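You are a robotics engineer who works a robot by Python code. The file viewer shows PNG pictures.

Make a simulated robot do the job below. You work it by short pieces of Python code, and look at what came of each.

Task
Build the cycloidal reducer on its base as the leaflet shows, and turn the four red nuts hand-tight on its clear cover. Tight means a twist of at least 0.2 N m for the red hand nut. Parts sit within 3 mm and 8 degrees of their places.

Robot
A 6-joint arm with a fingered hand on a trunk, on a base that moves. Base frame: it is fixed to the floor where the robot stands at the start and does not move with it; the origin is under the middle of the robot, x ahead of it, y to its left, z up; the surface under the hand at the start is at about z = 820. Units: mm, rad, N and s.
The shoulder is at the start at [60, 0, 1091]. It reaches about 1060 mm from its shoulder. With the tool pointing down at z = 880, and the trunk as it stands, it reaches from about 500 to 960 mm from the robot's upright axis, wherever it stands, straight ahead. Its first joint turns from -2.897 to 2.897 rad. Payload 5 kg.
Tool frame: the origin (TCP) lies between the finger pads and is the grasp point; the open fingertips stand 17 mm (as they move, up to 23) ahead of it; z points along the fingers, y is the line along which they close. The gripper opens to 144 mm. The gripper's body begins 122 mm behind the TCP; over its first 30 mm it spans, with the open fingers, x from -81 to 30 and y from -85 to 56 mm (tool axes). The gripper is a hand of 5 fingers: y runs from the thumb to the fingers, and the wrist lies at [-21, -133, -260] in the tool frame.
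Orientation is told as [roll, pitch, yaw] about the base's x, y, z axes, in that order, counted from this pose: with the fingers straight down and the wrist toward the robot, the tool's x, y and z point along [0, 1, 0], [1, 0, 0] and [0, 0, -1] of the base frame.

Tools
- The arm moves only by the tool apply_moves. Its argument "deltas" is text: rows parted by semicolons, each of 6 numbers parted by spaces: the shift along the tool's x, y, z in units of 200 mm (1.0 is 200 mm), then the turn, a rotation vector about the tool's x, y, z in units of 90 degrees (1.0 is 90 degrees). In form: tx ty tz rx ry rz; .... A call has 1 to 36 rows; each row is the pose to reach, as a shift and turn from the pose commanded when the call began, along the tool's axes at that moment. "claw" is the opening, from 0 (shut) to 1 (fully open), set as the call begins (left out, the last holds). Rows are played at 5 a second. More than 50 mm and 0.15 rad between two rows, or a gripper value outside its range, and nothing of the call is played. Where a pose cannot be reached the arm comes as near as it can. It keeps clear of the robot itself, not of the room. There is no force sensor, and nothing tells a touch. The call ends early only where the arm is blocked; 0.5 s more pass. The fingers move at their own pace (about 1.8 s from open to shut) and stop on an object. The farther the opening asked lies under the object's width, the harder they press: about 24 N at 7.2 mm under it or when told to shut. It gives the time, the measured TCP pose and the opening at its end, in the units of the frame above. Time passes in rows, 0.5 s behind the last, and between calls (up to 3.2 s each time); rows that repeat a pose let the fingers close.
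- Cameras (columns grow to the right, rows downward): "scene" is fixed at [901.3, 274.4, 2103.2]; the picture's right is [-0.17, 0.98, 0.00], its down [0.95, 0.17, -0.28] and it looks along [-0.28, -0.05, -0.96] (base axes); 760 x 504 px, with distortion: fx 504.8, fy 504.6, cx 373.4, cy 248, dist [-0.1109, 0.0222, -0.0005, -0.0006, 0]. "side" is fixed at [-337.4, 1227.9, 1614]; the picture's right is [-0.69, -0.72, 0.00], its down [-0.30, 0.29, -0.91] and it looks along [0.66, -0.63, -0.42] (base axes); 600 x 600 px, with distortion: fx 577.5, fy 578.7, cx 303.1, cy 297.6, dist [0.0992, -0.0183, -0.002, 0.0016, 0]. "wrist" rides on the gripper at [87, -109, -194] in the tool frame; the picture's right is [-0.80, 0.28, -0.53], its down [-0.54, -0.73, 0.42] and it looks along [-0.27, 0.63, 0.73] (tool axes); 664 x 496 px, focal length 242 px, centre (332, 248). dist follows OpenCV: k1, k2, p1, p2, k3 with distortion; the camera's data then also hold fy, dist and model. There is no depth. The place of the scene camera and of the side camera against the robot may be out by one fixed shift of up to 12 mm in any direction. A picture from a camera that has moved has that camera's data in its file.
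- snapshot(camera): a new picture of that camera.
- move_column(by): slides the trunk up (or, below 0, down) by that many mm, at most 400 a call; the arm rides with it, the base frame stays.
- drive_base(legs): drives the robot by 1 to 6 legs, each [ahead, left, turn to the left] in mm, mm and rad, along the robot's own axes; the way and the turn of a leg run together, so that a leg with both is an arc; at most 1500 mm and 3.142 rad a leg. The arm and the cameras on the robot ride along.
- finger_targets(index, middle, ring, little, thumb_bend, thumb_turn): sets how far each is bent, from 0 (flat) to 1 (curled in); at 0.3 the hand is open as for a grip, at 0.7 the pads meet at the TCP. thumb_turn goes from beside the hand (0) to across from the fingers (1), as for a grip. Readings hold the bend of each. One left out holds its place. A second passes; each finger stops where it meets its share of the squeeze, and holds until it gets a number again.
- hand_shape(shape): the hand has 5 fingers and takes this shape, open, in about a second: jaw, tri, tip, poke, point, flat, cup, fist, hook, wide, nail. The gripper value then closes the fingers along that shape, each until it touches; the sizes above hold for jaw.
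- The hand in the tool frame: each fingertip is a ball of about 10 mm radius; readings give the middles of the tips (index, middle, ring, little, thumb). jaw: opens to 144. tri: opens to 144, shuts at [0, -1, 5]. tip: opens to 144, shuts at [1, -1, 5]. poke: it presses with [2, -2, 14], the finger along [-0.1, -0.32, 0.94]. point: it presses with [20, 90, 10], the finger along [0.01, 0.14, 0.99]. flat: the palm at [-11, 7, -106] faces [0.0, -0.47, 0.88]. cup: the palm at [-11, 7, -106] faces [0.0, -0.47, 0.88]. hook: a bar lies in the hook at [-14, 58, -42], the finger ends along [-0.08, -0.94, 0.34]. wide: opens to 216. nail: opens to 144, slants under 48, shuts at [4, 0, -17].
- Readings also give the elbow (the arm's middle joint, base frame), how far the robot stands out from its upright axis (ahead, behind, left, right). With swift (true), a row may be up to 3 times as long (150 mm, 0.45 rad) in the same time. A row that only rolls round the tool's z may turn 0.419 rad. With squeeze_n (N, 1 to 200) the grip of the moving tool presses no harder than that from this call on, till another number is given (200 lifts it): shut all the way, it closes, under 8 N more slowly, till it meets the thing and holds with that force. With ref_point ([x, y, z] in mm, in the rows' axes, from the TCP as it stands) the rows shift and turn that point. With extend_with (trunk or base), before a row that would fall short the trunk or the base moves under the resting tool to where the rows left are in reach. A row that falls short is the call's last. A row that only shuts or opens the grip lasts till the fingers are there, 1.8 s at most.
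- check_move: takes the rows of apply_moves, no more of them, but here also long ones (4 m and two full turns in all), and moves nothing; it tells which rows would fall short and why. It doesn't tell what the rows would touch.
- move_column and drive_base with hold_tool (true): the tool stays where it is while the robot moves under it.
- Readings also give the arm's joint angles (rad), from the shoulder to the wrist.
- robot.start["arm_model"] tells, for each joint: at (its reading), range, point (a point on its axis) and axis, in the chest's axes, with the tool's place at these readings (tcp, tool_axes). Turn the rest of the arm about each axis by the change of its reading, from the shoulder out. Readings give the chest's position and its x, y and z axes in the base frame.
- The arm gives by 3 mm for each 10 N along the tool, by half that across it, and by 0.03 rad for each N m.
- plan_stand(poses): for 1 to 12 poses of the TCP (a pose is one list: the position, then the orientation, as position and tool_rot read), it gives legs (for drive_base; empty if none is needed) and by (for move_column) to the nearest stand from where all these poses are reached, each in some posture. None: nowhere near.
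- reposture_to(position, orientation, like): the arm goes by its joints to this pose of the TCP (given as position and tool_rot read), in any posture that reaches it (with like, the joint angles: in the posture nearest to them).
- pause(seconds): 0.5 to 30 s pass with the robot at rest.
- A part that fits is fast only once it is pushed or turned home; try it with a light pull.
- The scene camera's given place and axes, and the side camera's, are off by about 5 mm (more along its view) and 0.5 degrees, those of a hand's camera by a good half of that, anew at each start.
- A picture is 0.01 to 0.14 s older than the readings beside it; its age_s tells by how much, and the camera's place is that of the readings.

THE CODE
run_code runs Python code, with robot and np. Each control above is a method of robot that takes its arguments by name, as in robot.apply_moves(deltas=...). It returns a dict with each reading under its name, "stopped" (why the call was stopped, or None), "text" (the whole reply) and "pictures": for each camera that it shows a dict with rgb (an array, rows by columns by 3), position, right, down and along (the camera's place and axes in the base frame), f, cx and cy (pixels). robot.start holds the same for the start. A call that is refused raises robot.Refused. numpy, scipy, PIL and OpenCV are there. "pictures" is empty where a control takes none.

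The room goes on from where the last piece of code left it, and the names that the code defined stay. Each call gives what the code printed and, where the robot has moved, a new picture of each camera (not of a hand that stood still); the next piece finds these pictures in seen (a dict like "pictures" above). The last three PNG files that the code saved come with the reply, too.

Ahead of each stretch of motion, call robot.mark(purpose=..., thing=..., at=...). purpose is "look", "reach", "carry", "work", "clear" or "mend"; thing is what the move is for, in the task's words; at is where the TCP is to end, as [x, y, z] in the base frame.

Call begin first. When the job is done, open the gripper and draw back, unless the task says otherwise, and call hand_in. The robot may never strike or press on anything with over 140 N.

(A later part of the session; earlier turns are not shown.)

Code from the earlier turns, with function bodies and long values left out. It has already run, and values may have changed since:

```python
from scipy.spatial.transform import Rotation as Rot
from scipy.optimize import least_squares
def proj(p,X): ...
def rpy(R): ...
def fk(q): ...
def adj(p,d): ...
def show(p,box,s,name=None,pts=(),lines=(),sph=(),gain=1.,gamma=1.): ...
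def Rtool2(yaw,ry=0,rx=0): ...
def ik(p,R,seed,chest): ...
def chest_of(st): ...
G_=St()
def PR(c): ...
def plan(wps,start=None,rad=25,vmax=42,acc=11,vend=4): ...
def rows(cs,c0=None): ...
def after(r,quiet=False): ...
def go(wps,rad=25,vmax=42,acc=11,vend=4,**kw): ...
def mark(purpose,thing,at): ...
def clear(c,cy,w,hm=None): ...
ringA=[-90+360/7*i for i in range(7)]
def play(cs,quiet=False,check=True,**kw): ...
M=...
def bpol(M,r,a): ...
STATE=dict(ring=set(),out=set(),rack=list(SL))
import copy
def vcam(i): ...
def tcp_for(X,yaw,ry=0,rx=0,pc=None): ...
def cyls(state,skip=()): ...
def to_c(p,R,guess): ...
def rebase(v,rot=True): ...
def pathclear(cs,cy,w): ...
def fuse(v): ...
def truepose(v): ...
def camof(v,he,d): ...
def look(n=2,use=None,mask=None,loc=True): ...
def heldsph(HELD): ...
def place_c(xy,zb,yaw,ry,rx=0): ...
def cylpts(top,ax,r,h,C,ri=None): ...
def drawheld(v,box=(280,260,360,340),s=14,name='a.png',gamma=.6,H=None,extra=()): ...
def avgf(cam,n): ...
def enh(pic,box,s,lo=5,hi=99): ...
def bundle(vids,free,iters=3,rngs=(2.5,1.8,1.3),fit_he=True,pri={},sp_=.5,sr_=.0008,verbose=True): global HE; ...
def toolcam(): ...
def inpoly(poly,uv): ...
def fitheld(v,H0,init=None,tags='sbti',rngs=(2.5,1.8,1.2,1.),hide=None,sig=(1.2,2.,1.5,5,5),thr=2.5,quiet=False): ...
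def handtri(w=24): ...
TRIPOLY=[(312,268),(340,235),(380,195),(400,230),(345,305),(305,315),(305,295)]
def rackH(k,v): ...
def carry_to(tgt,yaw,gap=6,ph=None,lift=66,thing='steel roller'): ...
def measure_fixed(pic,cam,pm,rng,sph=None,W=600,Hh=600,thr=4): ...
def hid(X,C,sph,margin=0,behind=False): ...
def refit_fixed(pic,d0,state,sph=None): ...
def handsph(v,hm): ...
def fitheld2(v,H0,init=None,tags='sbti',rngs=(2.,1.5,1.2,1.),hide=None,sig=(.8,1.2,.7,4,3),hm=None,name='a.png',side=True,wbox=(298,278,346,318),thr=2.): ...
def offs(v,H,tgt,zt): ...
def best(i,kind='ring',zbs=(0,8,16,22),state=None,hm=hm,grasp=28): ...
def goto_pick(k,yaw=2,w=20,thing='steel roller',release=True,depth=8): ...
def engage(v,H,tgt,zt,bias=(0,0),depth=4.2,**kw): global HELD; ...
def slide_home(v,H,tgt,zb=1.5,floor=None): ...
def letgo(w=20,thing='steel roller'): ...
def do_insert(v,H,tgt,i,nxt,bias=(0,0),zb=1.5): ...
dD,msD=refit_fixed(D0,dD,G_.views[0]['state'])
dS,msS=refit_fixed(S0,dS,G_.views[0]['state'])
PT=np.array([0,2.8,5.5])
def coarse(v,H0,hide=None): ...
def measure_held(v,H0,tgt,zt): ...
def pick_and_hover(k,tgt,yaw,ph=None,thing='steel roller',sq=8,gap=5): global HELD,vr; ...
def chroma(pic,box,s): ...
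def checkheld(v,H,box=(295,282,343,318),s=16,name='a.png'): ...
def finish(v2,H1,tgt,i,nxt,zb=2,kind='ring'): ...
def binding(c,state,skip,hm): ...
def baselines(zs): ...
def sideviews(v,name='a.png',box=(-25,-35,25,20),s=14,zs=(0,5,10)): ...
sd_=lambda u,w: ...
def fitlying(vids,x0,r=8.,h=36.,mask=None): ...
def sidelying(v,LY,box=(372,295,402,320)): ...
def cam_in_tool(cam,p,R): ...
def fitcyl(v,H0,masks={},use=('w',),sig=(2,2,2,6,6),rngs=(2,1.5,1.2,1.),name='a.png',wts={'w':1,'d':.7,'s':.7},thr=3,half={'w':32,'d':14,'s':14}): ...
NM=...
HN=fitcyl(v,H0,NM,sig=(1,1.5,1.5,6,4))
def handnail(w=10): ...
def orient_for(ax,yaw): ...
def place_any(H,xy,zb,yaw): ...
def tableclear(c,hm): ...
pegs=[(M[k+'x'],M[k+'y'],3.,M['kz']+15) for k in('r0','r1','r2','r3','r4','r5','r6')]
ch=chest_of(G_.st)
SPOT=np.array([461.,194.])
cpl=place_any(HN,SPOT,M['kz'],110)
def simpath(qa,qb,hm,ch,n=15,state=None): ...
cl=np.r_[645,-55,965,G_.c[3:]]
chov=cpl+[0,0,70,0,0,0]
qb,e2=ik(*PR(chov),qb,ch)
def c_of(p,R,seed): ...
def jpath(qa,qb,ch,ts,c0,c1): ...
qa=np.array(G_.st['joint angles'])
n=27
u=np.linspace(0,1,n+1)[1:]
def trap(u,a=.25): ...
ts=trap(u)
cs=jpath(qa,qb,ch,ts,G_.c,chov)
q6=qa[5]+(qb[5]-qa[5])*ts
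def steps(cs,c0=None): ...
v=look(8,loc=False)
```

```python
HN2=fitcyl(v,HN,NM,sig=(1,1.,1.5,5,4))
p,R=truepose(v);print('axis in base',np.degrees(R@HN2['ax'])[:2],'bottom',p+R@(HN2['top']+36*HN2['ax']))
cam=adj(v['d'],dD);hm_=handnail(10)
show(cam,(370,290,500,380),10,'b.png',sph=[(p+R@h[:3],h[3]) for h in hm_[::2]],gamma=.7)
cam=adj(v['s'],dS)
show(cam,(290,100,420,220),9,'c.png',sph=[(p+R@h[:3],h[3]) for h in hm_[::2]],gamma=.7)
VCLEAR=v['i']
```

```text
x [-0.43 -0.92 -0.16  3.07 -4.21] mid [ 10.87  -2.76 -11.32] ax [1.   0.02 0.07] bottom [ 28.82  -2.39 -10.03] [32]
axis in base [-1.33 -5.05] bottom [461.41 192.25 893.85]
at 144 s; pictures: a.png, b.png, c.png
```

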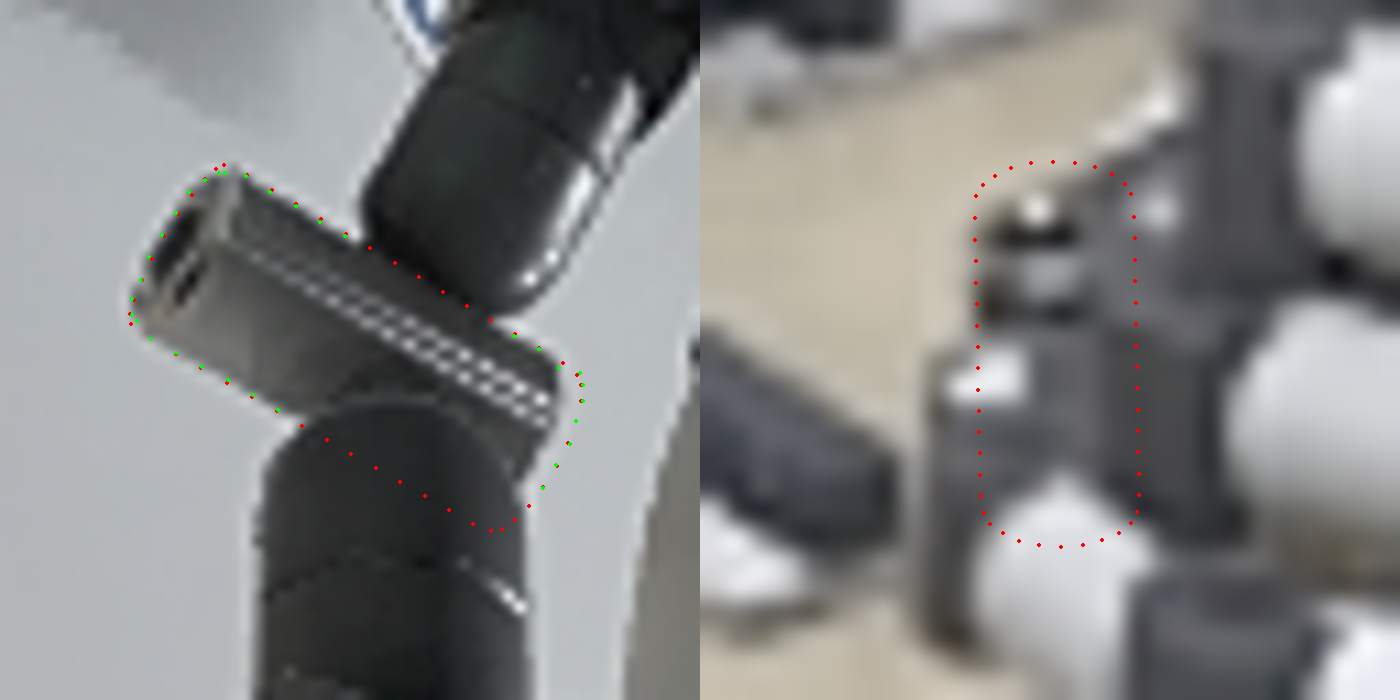

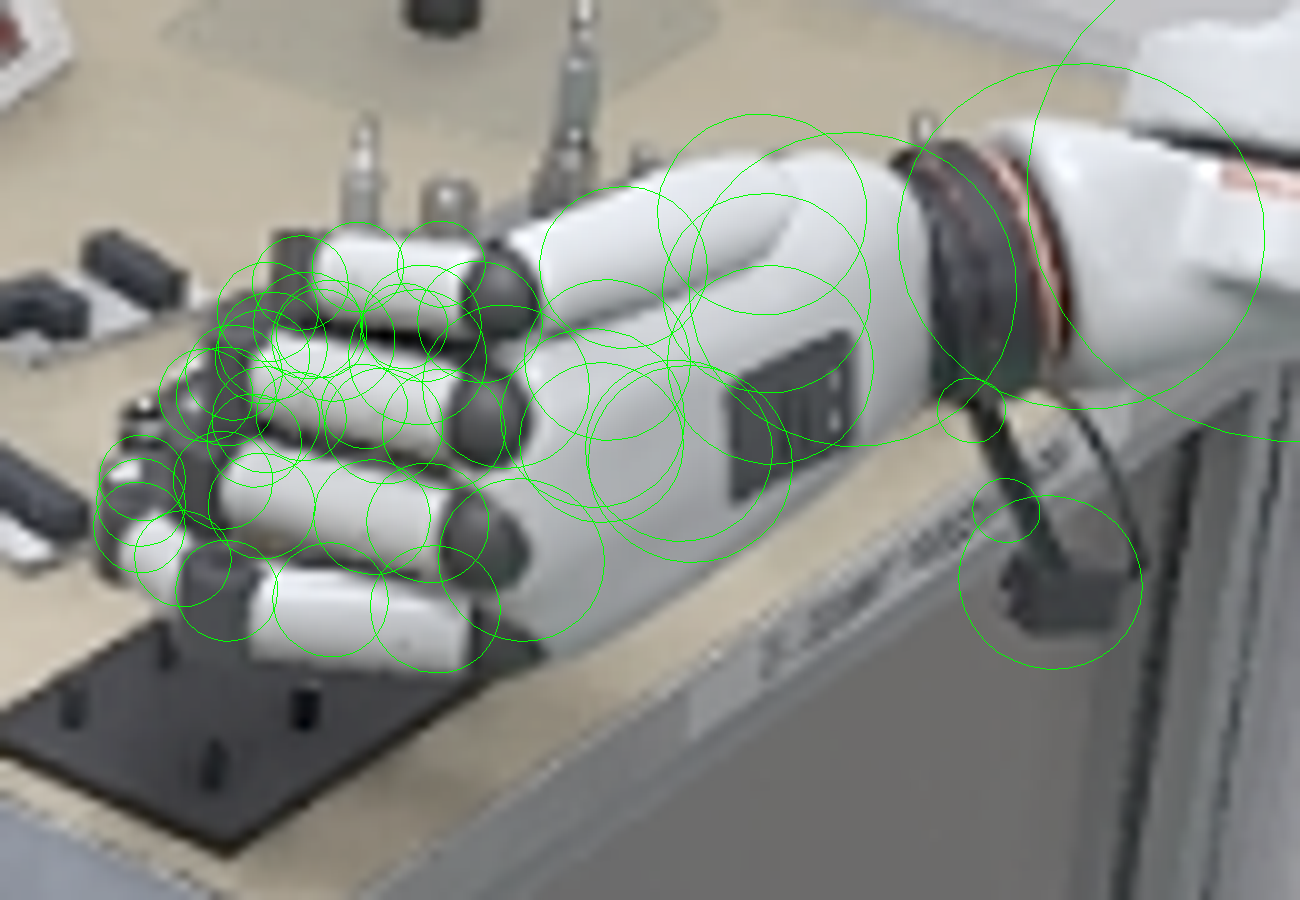

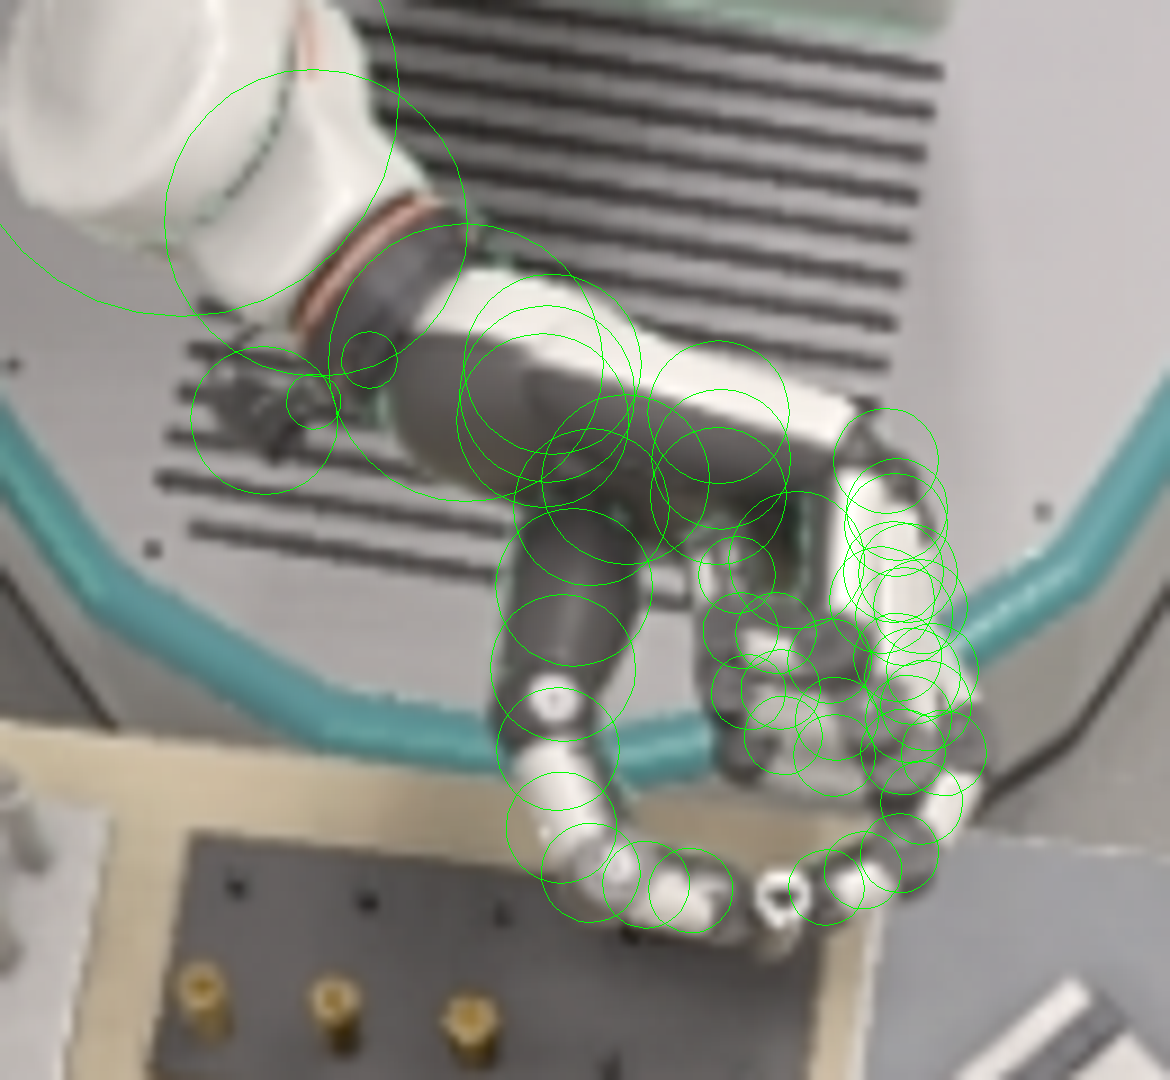

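```python
for H_ in (HN,HN2):
    H_=dict(H_);H_['top']=H_['top']+H_['ax']*1.
    HN3=fitcyl(v,H_,NM,sig=(1.5,1.5,1.5,6,5),thr=14,rngs=(3,2.5,2,1.5,1.2))
    print('axis in base',np.degrees(R@HN3['ax'])[:2],'bottom',p+R@(HN3['top']+36*HN3['ax']))
cam=adj(v['s'],dS);top=p+R@HN3['top'];bot=top+R@HN3['ax']*36
t=np.linspace(0,2*np.pi,25)[:,None];circ=lambda c,r:c+r*np.c_[np.cos(t),np.sin(t),0*t]
show(cam,(365,190,390,215),30,'b.png',lines=[circ(top,8),(circ(bot,8),(0,255,0))],gamma=.8)
```

```text
x [-1.83 -0.19 -0.33 -4.76  0.67] mid [11.44 -1.96 -9.83] ax [0.97 0.11 0.21] bottom [28.96 -0.06 -6.13] [29]
axis in base [4.33 2.18] bottom [464.27 195.7  893.01]
x [-0.8   0.41 -1.21  3.46 -1.92] mid [ 10.59  -2.36 -10.54] ax [ 1.   -0.01  0.01] bottom [ 28.58  -2.59 -10.33] [25]
axis in base [-3.92 -8.  ] bottom [461.22 192.   894.13]
at 144 s; pictures: a.png, b.png
```

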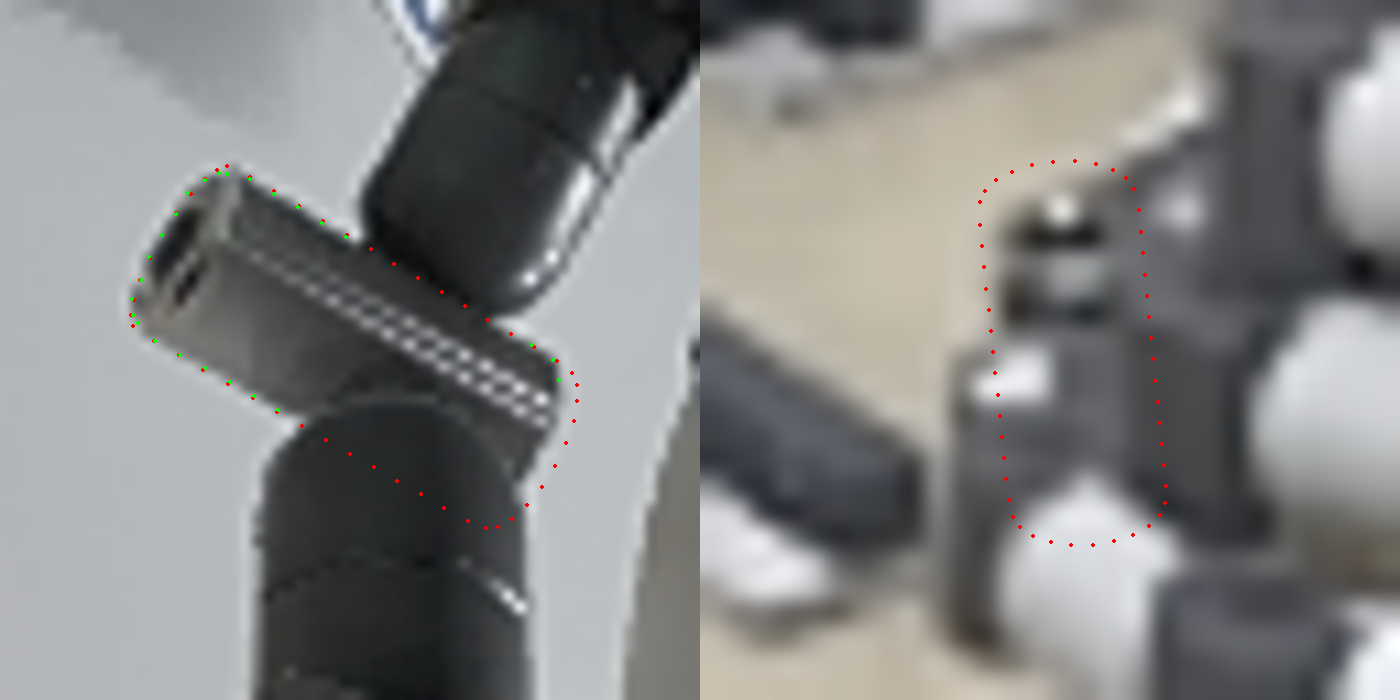

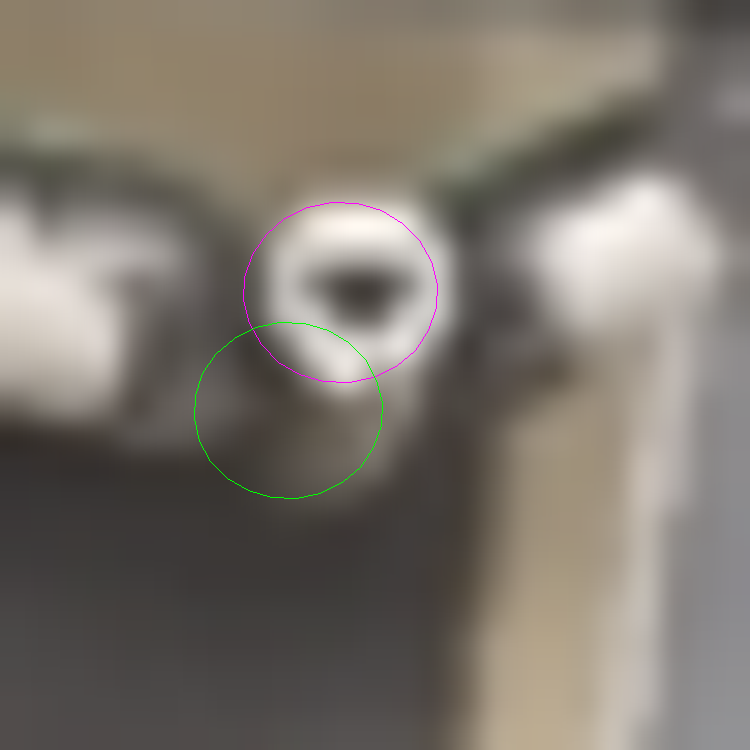

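```python
ax=np.array([1,.025,.065]);ax/=np.linalg.norm(ax)
HN=dict(HN,ax=ax,top=np.array([10.8,-2.,-10.9])-18*ax)
rebase(v,rot=False)
cpl=place_any(HN,SPOT,M['kz']-.2,110);print(cpl,clear(cpl,cyls(STATE)+pegs,0,handnail(22)),tableclear(cpl,handnail(22)))
mark('mend','steel roller',cpl)
cs=plan([cpl+[0,0,30,0,0,0],cpl],rad=10,vmax=16,acc=5,vend=1.5);print(np.array(cs)[:,2])
play(cs);print(G_.st['fingertips'])
v=look(6,loc=False);print(truepose(v)[0]-G_.c[:3])
show(v['w'],(240,220,400,380),6,'a.png',gamma=.6)
enh(v['d'],(350,320,450,410),9).save('c.png')
```

```text
true-cmd [ 0.09  0.58 -0.08  0.01 -0.08  0.1 ]
[471.11 200.07 851.52 110.   -86.28   1.43] 2.5706074244557833 (np.float64(11.319833803932283), 25)
[917.23 909.19 896.73 881.95 869.7  860.54 854.48 851.52]
t 146.3 v 50 cmd [471.11 200.07 851.52 110.   -86.28   1.43] err [-1.31  0.43  0.58] [-0.23 -0.21  0.24] w 9.2 stop None q [0.04, 0.346, 0.0, 2.365, -0.653, -1.541, -0.723] chest [-149.2, 1.0, 931.7]
[[5.3, 13.9, -15.8], [-12.4, -4.9, -80.3], [-35.9, -7.6, -90.1], [-52.1, -9.2, -98.3], [2.8, -17.9, -17.6]]
[-0.45 -0.1   1.16]
at 146 s; pictures: scene, wrist, side, a.png, c.png
```

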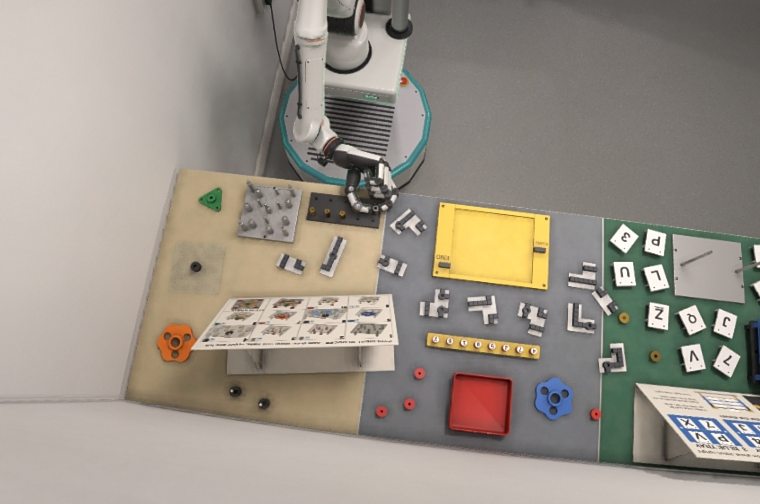

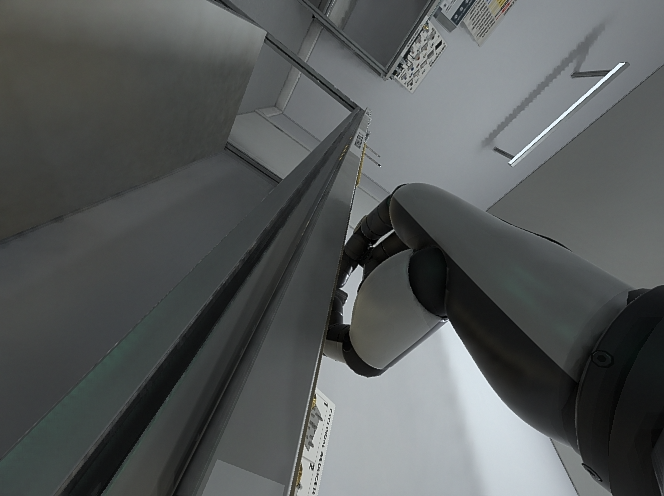

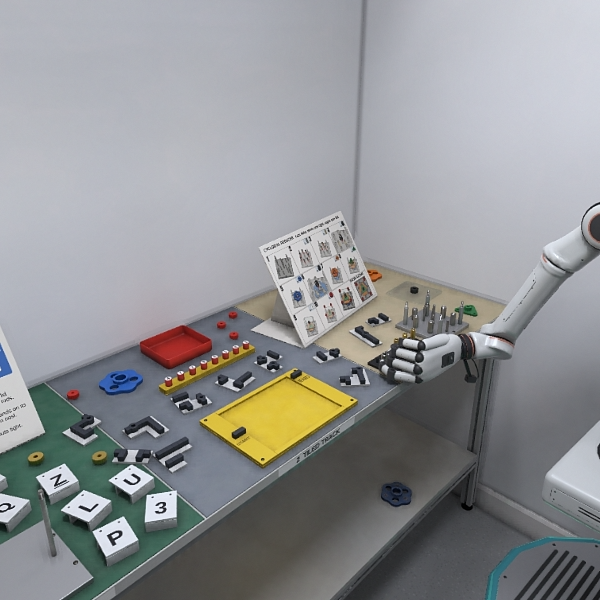

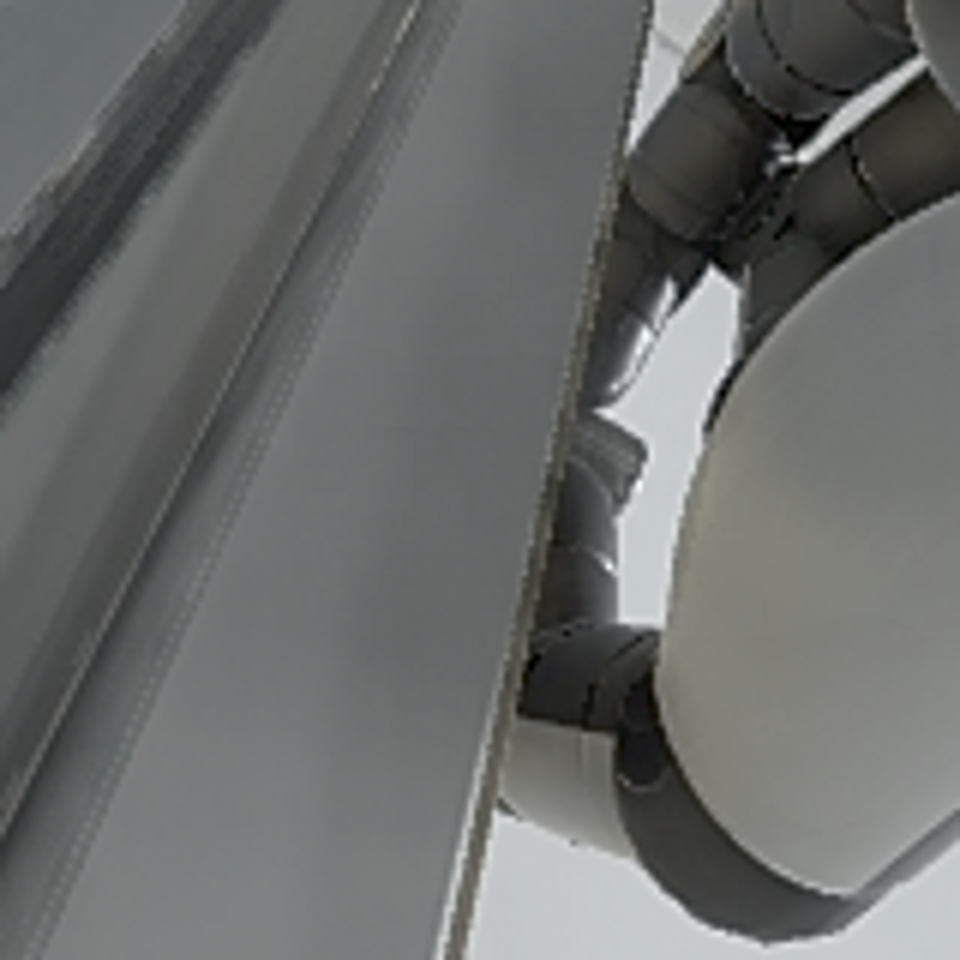

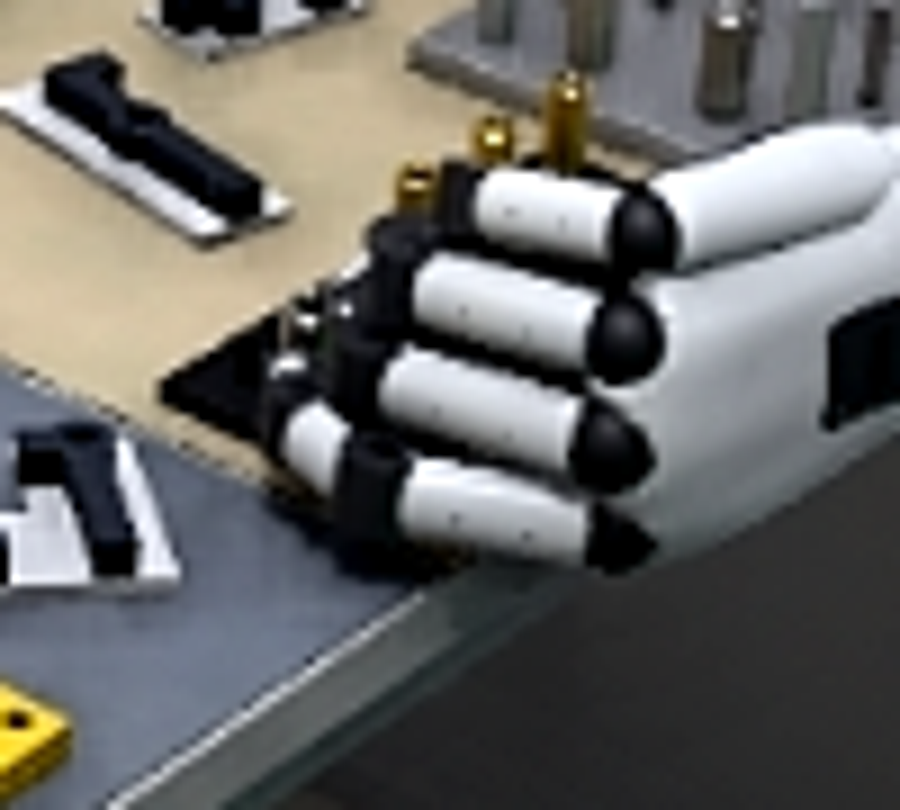

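```python
mark('mend','steel roller',G_.c)
r=robot.apply_moves(deltas='0 0 0 0 0 0',claw=26/144);after(r);print(r['fingertips'])
v=look(6,loc=False)
show(v['w'],(240,220,400,380),6,'a.png',gamma=.6)
p,R=truepose(v);cam=adj(v['s'],dS)
show(cam,(355,188,395,228),22,'b.png',lines=[circ(np.r_[SPOT,M['kz']+36],8),(circ(np.r_[SPOT,M['kz']],8),(0,255,0))],gamma=.7)
```

```text
t 148.0 v 51 cmd [471.11 200.07 851.52 110.   -86.28   1.43] err [-0.31  0.23  0.38] [-0.27 -0.11  0.24] w 25.1 stop None q [0.04, 0.347, 0.0, 2.367, -0.653, -1.539, -0.723] chest [-149.0, 1.1, 931.6]
[[3.3, 22.6, -15.6], [-12.7, -5.7, -68.2], [-35.4, -10.0, -78.7], [-51.8, -10.5, -90.8], [3.2, -25.2, -17.2]]
at 148 s; pictures: scene, wrist, side, a.png, b.png
```

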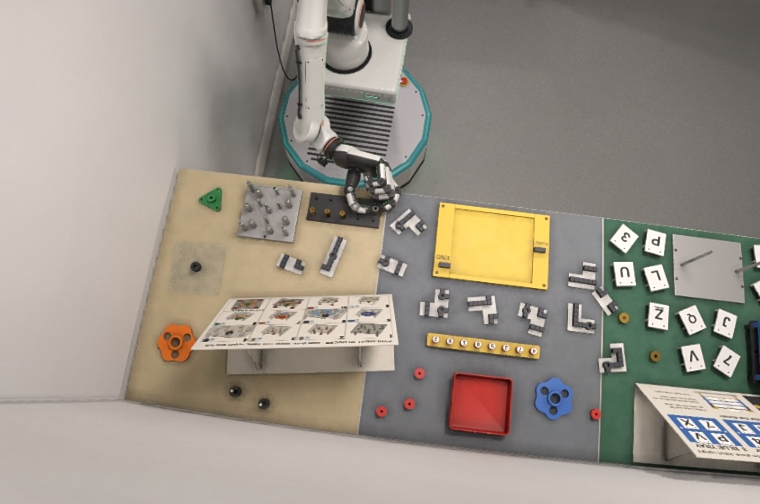

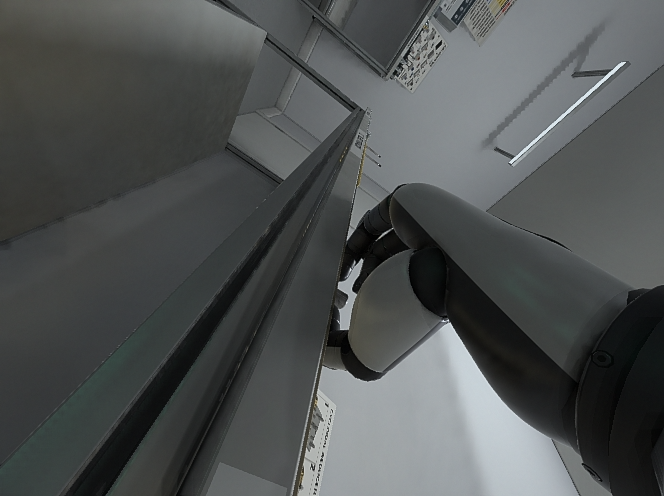

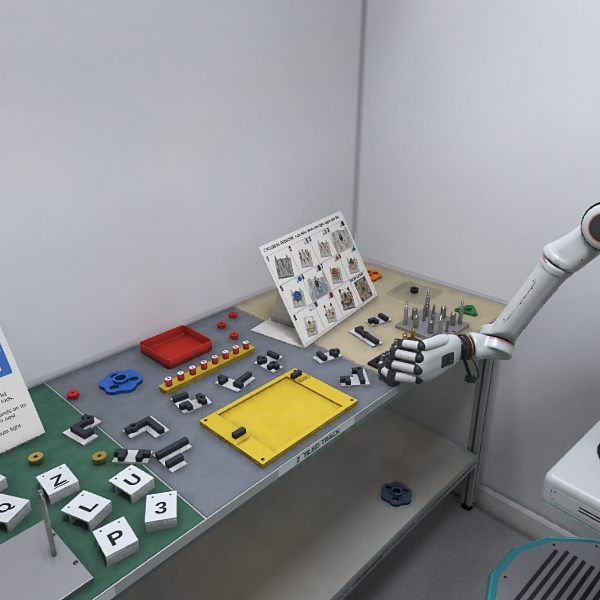

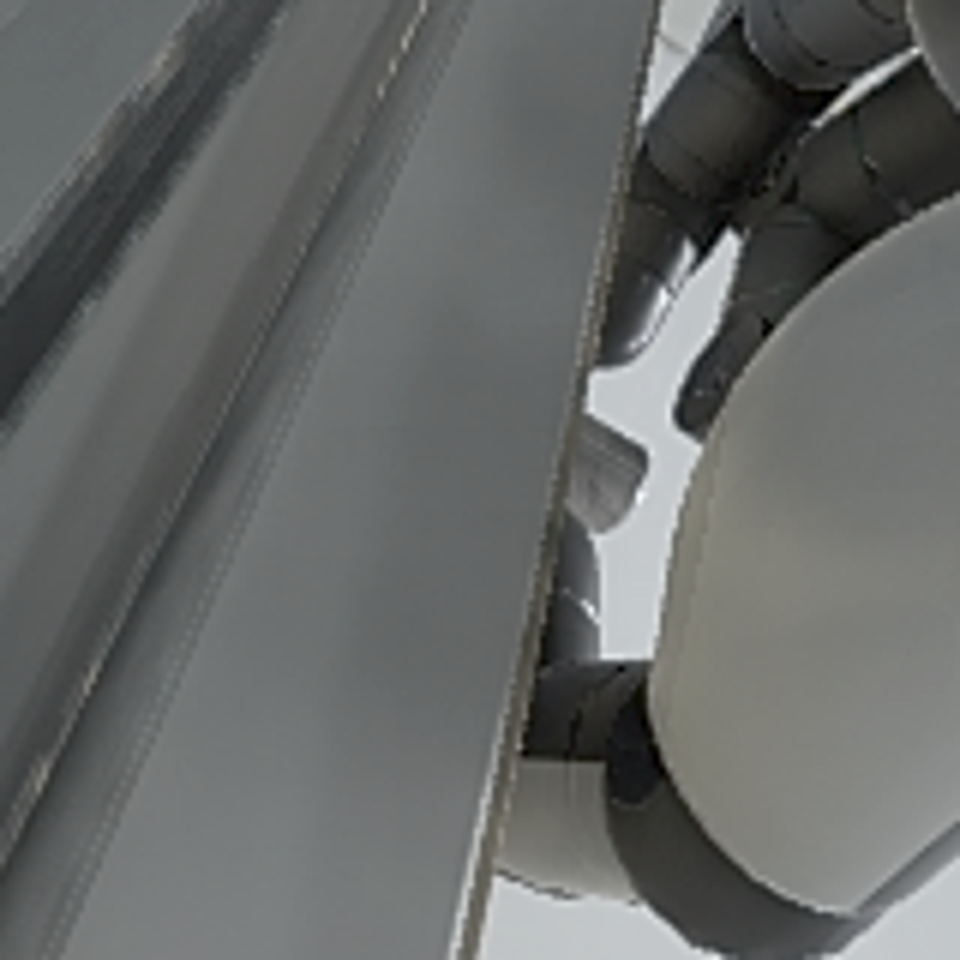

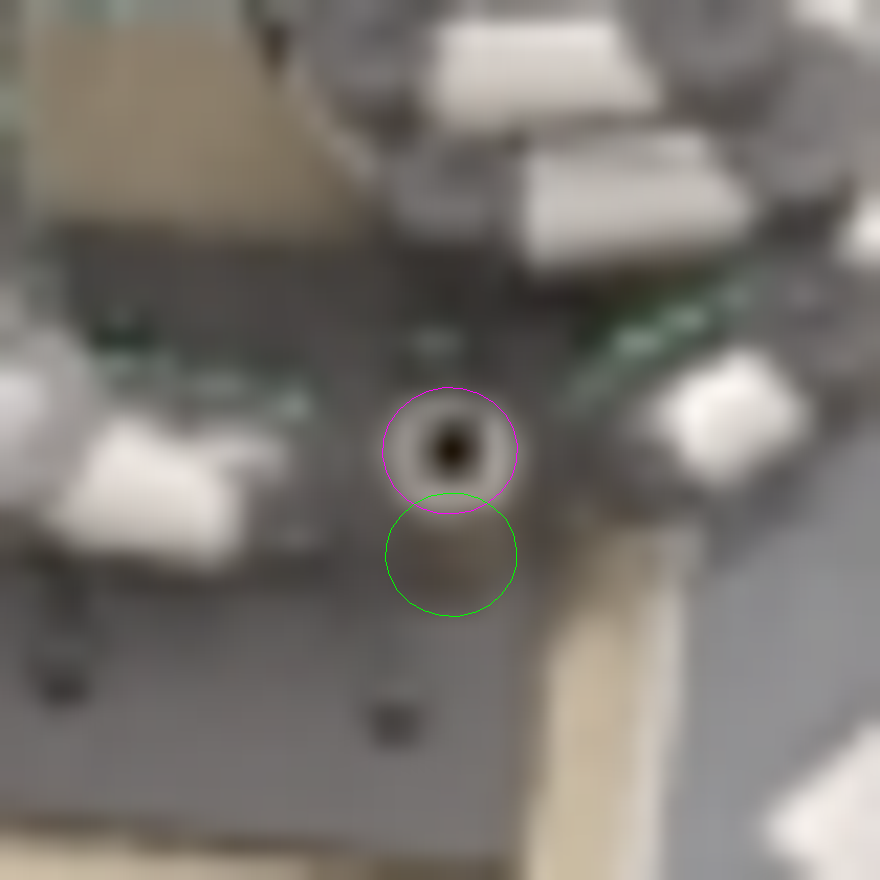

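```python
M['r7x'],M['r7y']=461.0,194.2
c1=G_.c+[0,0,50,0,0,0]
gp=tcp_for([M['r7x'],M['r7y'],M['kz']+28],2,0,pc=PT);c2=gp+[0,0,55,0,0,0]
ch=chest_of(G_.st)
qa,_=ik(*PR(c1),np.array(G_.st['joint angles']),ch);qb,_=ik(*PR(c2),[-.3,.2,0,1.9,.3,.5,0],ch);print(qa,qb,gp)
st2=copy.deepcopy(STATE);st2['rack'].append('r7')
simpath(qa,qb,handnail(26),ch,state=st2)
```

```text
[ 0.04  0.21  0.    2.37 -0.71 -1.47 -0.62] [-0.38  0.03  0.    1.91 -0.55  0.72  0.4 ] [458.2 194.1 857.2   2.    0.    0. ]
0.0 [471. 200. 902.] z [ 0.94  0.34 -0.06] x [-0.05 -0.05 -1.  ] env 228.0 cyl 30.0 tab 49.0
0.07 [496. 191. 895.] z [ 0.95  0.25 -0.17] x [-0.17 -0.01 -0.99] env 208.0 cyl 21.0 tab 50.0
0.14 [517. 182. 890.] z [ 0.95  0.16 -0.27] x [-0.28  0.04 -0.96] env 189.0 cyl 16.0 tab 45.0
0.21 [533. 174. 886.] z [ 0.93  0.07 -0.37] x [-0.37  0.11 -0.92] env 172.0 cyl 14.0 tab 41.0
0.29 [546. 165. 883.] z [ 0.89 -0.01 -0.46] x [-0.45  0.2  -0.87] env 160.0 cyl 15.0 tab 39.0
0.36 [553. 158. 881.] z [ 0.83 -0.08 -0.55] x [-0.51  0.3  -0.81] env 151.0 cyl 15.0 tab 38.0
0.43 [557. 153. 881.] z [ 0.76 -0.14 -0.63] x [-0.54  0.4  -0.74] env 145.0 cyl 15.0 tab 38.0
0.5 [557. 149. 881.] z [ 0.68 -0.18 -0.71] x [-0.55  0.52 -0.66] env 141.0 cyl 13.0 tab 40.0
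0.57 [553. 148. 882.] z [ 0.59 -0.2  -0.78] x [-0.54  0.62 -0.57] env 141.0 cyl 13.0 tab 43.0
0.64 [545. 149. 885.] z [ 0.49 -0.21 -0.85] x [-0.5   0.73 -0.47] env 144.0 cyl 18.0 tab 47.0
0.71 [533. 153. 888.] z [ 0.39 -0.2  -0.9 ] x [-0.44  0.82 -0.37] env 150.0 cyl 28.0 tab 54.0
0.79 [519. 160. 892.] z [ 0.29 -0.17 -0.94] x [-0.36  0.89 -0.27] env 159.0 cyl 43.0 tab 61.0
0.86 [501. 169. 897.] z [ 0.19 -0.12 -0.97] x [-0.27  0.95 -0.17] env 171.0 cyl 43.0 tab 68.0
0.93 [481. 180. 904.] z [ 0.09 -0.07 -0.99] x [-0.16  0.98 -0.08] env 186.0 cyl 48.0 tab 77.0
1.0 [458. 194. 912.] z [-0.  0. -1.] x [-0.03  1.   -0.  ] env 201.0 cyl 58.0 tab 87.0
at 148 s; pictures: none, as the robot has not moved
```

```python
STATE['rack'].append('r7')
def jpath2(qs,ch,c0):
    out=[];c=c0
    for q in qs:
        a,B,_=fk(q);U,_,Vt=np.linalg.svd(ch[1]@B);c=c_of(ch[0]+ch[1]@a,U@Vt,c);out.append(c)
    return out
c2=gp+[0,0,60,0,0,0];qb,_=ik(*PR(c2),qb,ch)
n=22;u=np.linspace(0,1,n+1)[1:];ts=trap(u,.22)
qs=[qa+(qb-qa)*t+4*t*(1-t)*np.array([0,-.05,0,0,0,0,0]) for t in ts]
cj=jpath2(qs,ch,c1);c0=G_.c.copy()
lift=[c0+[0,0,z,0,0,0] for z in(4,13,25,36)];cj[0]=cj[0]-[0,0,6,0,0,0];cj[1]=cj[1]-[0,0,2,0,0,0]
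cs=lift+cj;print(steps(cs).max(0),[round(clear(c,cyls(STATE),0,handnail(26))) for c in cs],np.round([q[5] for q in qs],2))
mark('mend','steel roller',gp)
play(cs)
r=robot.hand_shape(shape='tri');after(r)
v=look(4,mask=[TRIPOLY]);print(truepose(v)[0]-G_.c[:3])
cam=vcam(v['i']);c0=proj(cam,np.r_[SPOT,840]).round().astype(int)
show(cam,(c0[0]-40,c0[1]-40,c0[0]+40,c0[1]+40),10,'a.png',lines=[circ(np.r_[M['r7x'],M['r7y'],M['kz']+36],8),(circ(np.r_[M['r7x'],M['r7y'],M['kz']],8),(0,255,0))],gamma=.7)
```

```text
[17.49  0.14] [5, 6, 10, 18, 24, 28, 29, 30, 31, 35, 38, 42, 43, 44, 44, 45, 47, 50, 55, 63, 61, 60, 61, 63, 63, 63] [-1.45 -1.41 -1.35 -1.26 -1.14 -1.01 -0.88 -0.75 -0.62 -0.5  -0.37 -0.24 -0.11  0.01  0.14  0.27  0.4   0.52  0.61  0.68  0.72  0.73]
t 153.6 v 52 cmd [458.2 194.1 917.2   2.   -0.   -0. ] err [-0.6  1.  -1.1] [-0.17 -0.01  0.01] w 25.6 stop None q [-0.386, 0.026, 0.0, 1.901, -0.553, 0.731, 0.394] chest [-149.1, 1.4, 931.6]
t 154.5 v 52 cmd [458.2 194.1 917.2   2.   -0.   -0. ] err [-0.6  0.6 -1. ] [-0.17 -0.01  0.01] w 133.8 stop None q [-0.384, 0.026, 0.0, 1.901, -0.552, 0.731, 0.391] chest [-149.1, 1.4, 931.6]
locate n 298 med 0.14 dp [ 0.37 -0.65 -0.29] [ 0.03 -0.01  0.04]
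[-0.22 -0.33 -0.71]
at 160 s; pictures: scene, wrist, side, a.png
```

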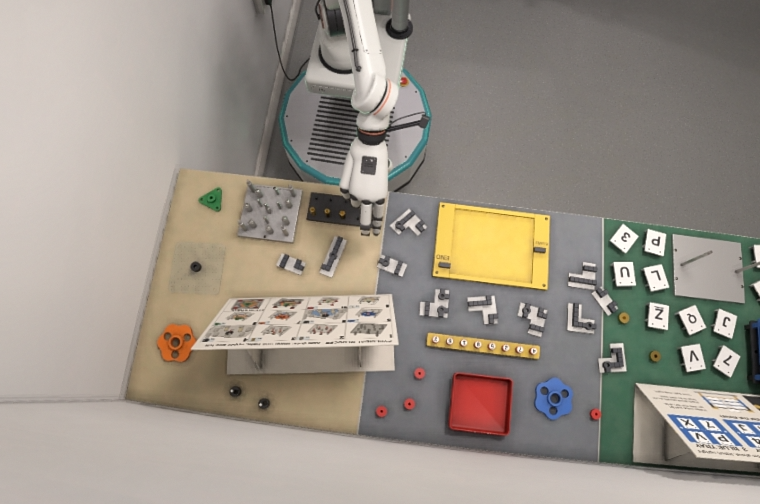

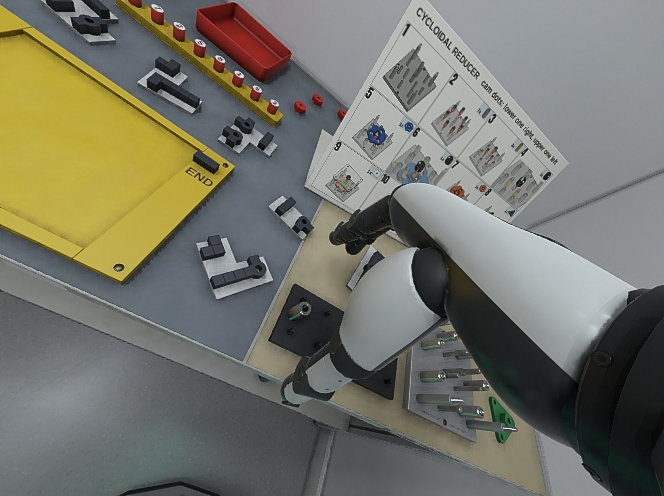

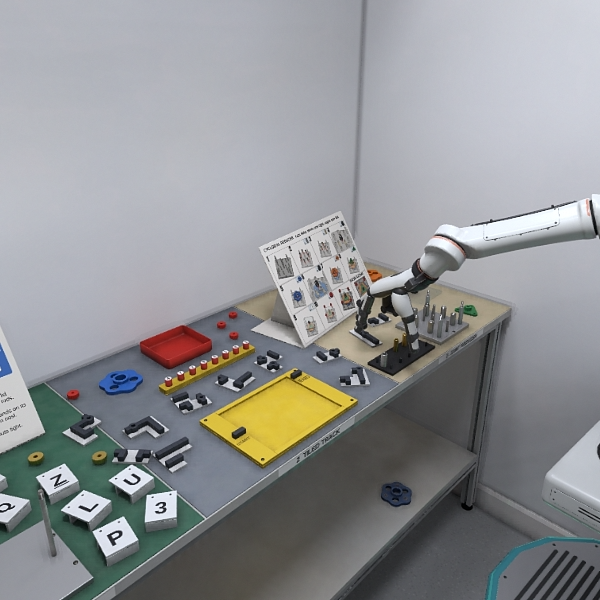

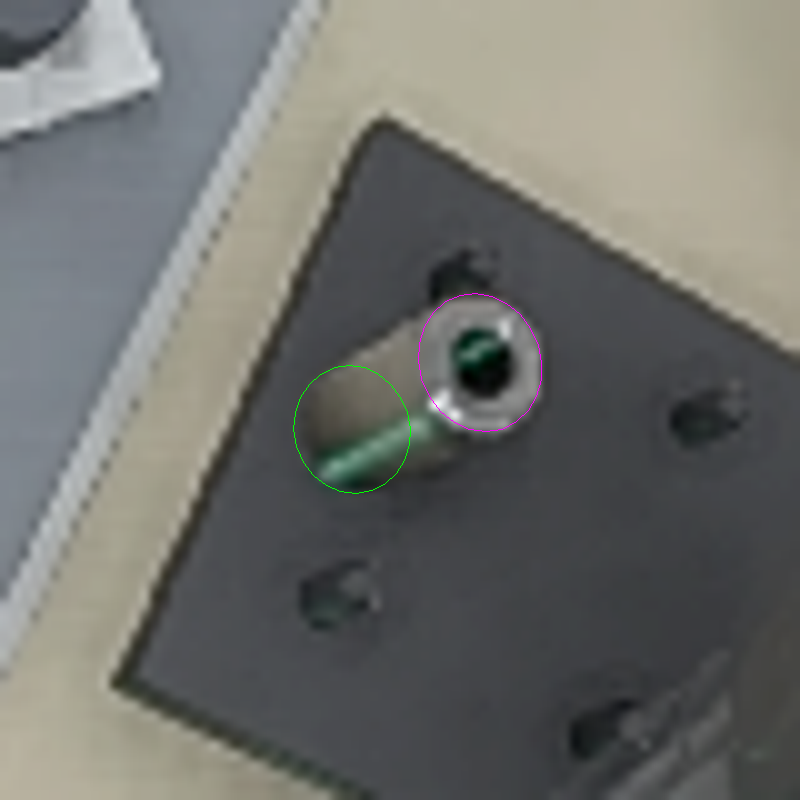

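```python
rebase(v,rot=False)
gp=tcp_for([461.2,194.2,M['kz']+36.2-6.3],2,0,pc=PT)
mark('mend','steel roller',gp)
play(plan([gp],vmax=10,acc=4,vend=2.5),claw=20/144,squeeze_n=8)
print(G_.st['fingertips'])
tgt=bpol(M,56,ringA[5])
v,H=pick_and_hover('r7',tgt,-35)
```

```text
true-cmd [-0.22 -0.33 -0.71  0.06 -0.19 -0.05]
t 163.0 v 53 cmd [458.4 194.1 859.1   2.    0.    0. ] err [-0.6  0.1  0.5] [-0.17 -0.01  0.01] w 22.0 stop None q [-0.384, 0.079, 0.0, 1.986, -0.597, 0.583, 0.531] chest [-149.1, 1.4, 931.6]
[[12.3, 21.3, 6.0], [-12.2, 21.2, 6.2], [-35.6, -9.4, -78.1], [-51.2, -11.7, -87.8], [1.3, -23.6, 4.6]]
t 164.1 v 53 cmd [458.4 194.1 859.1   2.    0.    0. ] err [-0.6 -0.   0.4] [-0.17 -0.01  0.01] w 7.6 stop None q [-0.384, 0.079, 0.0, 1.986, -0.597, 0.583, 0.532] chest [-149.0, 1.4, 931.6]
[11.9, 13.3, 5.9] [-0.5, -14.8, 3.7]
locate n 196 med 0.16 dp [ 0.49 -1.36 -0.46] [ 0.04 -0.02  0.03]
true-cmd [ 0.   -1.08  0.52  0.04 -0.14 -0.05]
rack pos in tool [1.1  2.63 6.72]
coarse (np.float64(47.041776050035764), [np.float64(-0.5), np.float64(-0.5), 0, 0, 2])
held x [-0.37 -1.06  0.04 -0.71  4.68] n [{'s': 14, 'b': 7, 't': 9, 'i': 13}] grasp pt [0.73 1.57 6.76] ax [-0.57  4.61] bottom [ 0.44  3.92 35.86] sd [0.29 0.46 0.49]
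lift 86 18 [55. 58. 66. 76. 77. 70. 57. 50. 52. 54. 33. 11. 12. 24. 30. 20.  9.]
t 168.2 v 54 cmd [449.65 -74.26 904.27 -35.     0.     0.  ] err [-1.05  1.46  0.03] [-0.08 -0.01  0.11] w 4.9 stop None q [0.035, -0.045, 0.0, 2.009, -0.752, 0.801, 0.705] chest [-149.1, 0.9, 931.6]
[[12.1, 12.9, 5.8], [-12.4, 10.7, 5.1], [-34.8, -6.1, -93.6], [-51.6, -7.9, -99.2], [-0.8, -15.4, 4.2]]
locate n 417 med 0.14 dp [ 0.1  -0.19  0.9 ] [ 0.01  0.   -0.01]
true-cmd [-0.28  1.6   1.48]
coarse (np.float64(38.60354812505233), [np.float64(-1.0), np.float64(0.0), 0, 2, 4])
held x [-0.91  0.28 -0.07  0.27 -2.13] n [{'s': 13, 'b': 5, 't': 8, 'i': 13}, {'s': 0, 'b': 0, 't': 0, 'i': 0}] grasp pt [-0.17  1.84  6.65] ax [-0.3   2.49] bottom [-0.32  3.11 35.83] sd [0.34 0.41 0.47]
bottom-pin [-1.37  1.39  6.52] lean deg [ 1.87 -1.74]
held x [-0.91  0.28 -0.07  0.27 -2.13] n [{'s': 13, 'b': 5, 't': 8, 'i': 13}] grasp pt [-0.17  1.84  6.65] ax [-0.3   2.49] bottom [-0.32  3.11 35.83] sd [0.34 0.41 0.47]
bottom-pin [-1.37  1.39  6.52] lean deg [ 1.87 -1.74]
held x [-0.38 -0.73  0.01  3.18  1.12] n [{'s': 14, 'b': 7, 't': 7, 'i': 0}, {'s': 0, 'b': 1, 't': 0, 'i': 0}] grasp pt [0.36 0.84 6.83] ax [2.61 5.72] bottom [ 1.69  3.75 35.85] sd [0.4  0.46 0.47]
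bottom-pin [0.29 2.68 6.49] lean deg [ 6.17 -1.2 ]
held x [-0.38 -0.74  0.01  3.17  1.12] n [{'s': 14, 'b': 7, 't': 7, 'i': 0}] grasp pt [0.36 0.83 6.82] ax [2.6  5.72] bottom [ 1.68  3.75 35.85] sd [0.4  0.46 0.47]
bottom-pin [0.29 2.67 6.5 ] lean deg [ 6.17 -1.21]
at 168 s; pictures: scene, wrist, side, b.png, a.png
```

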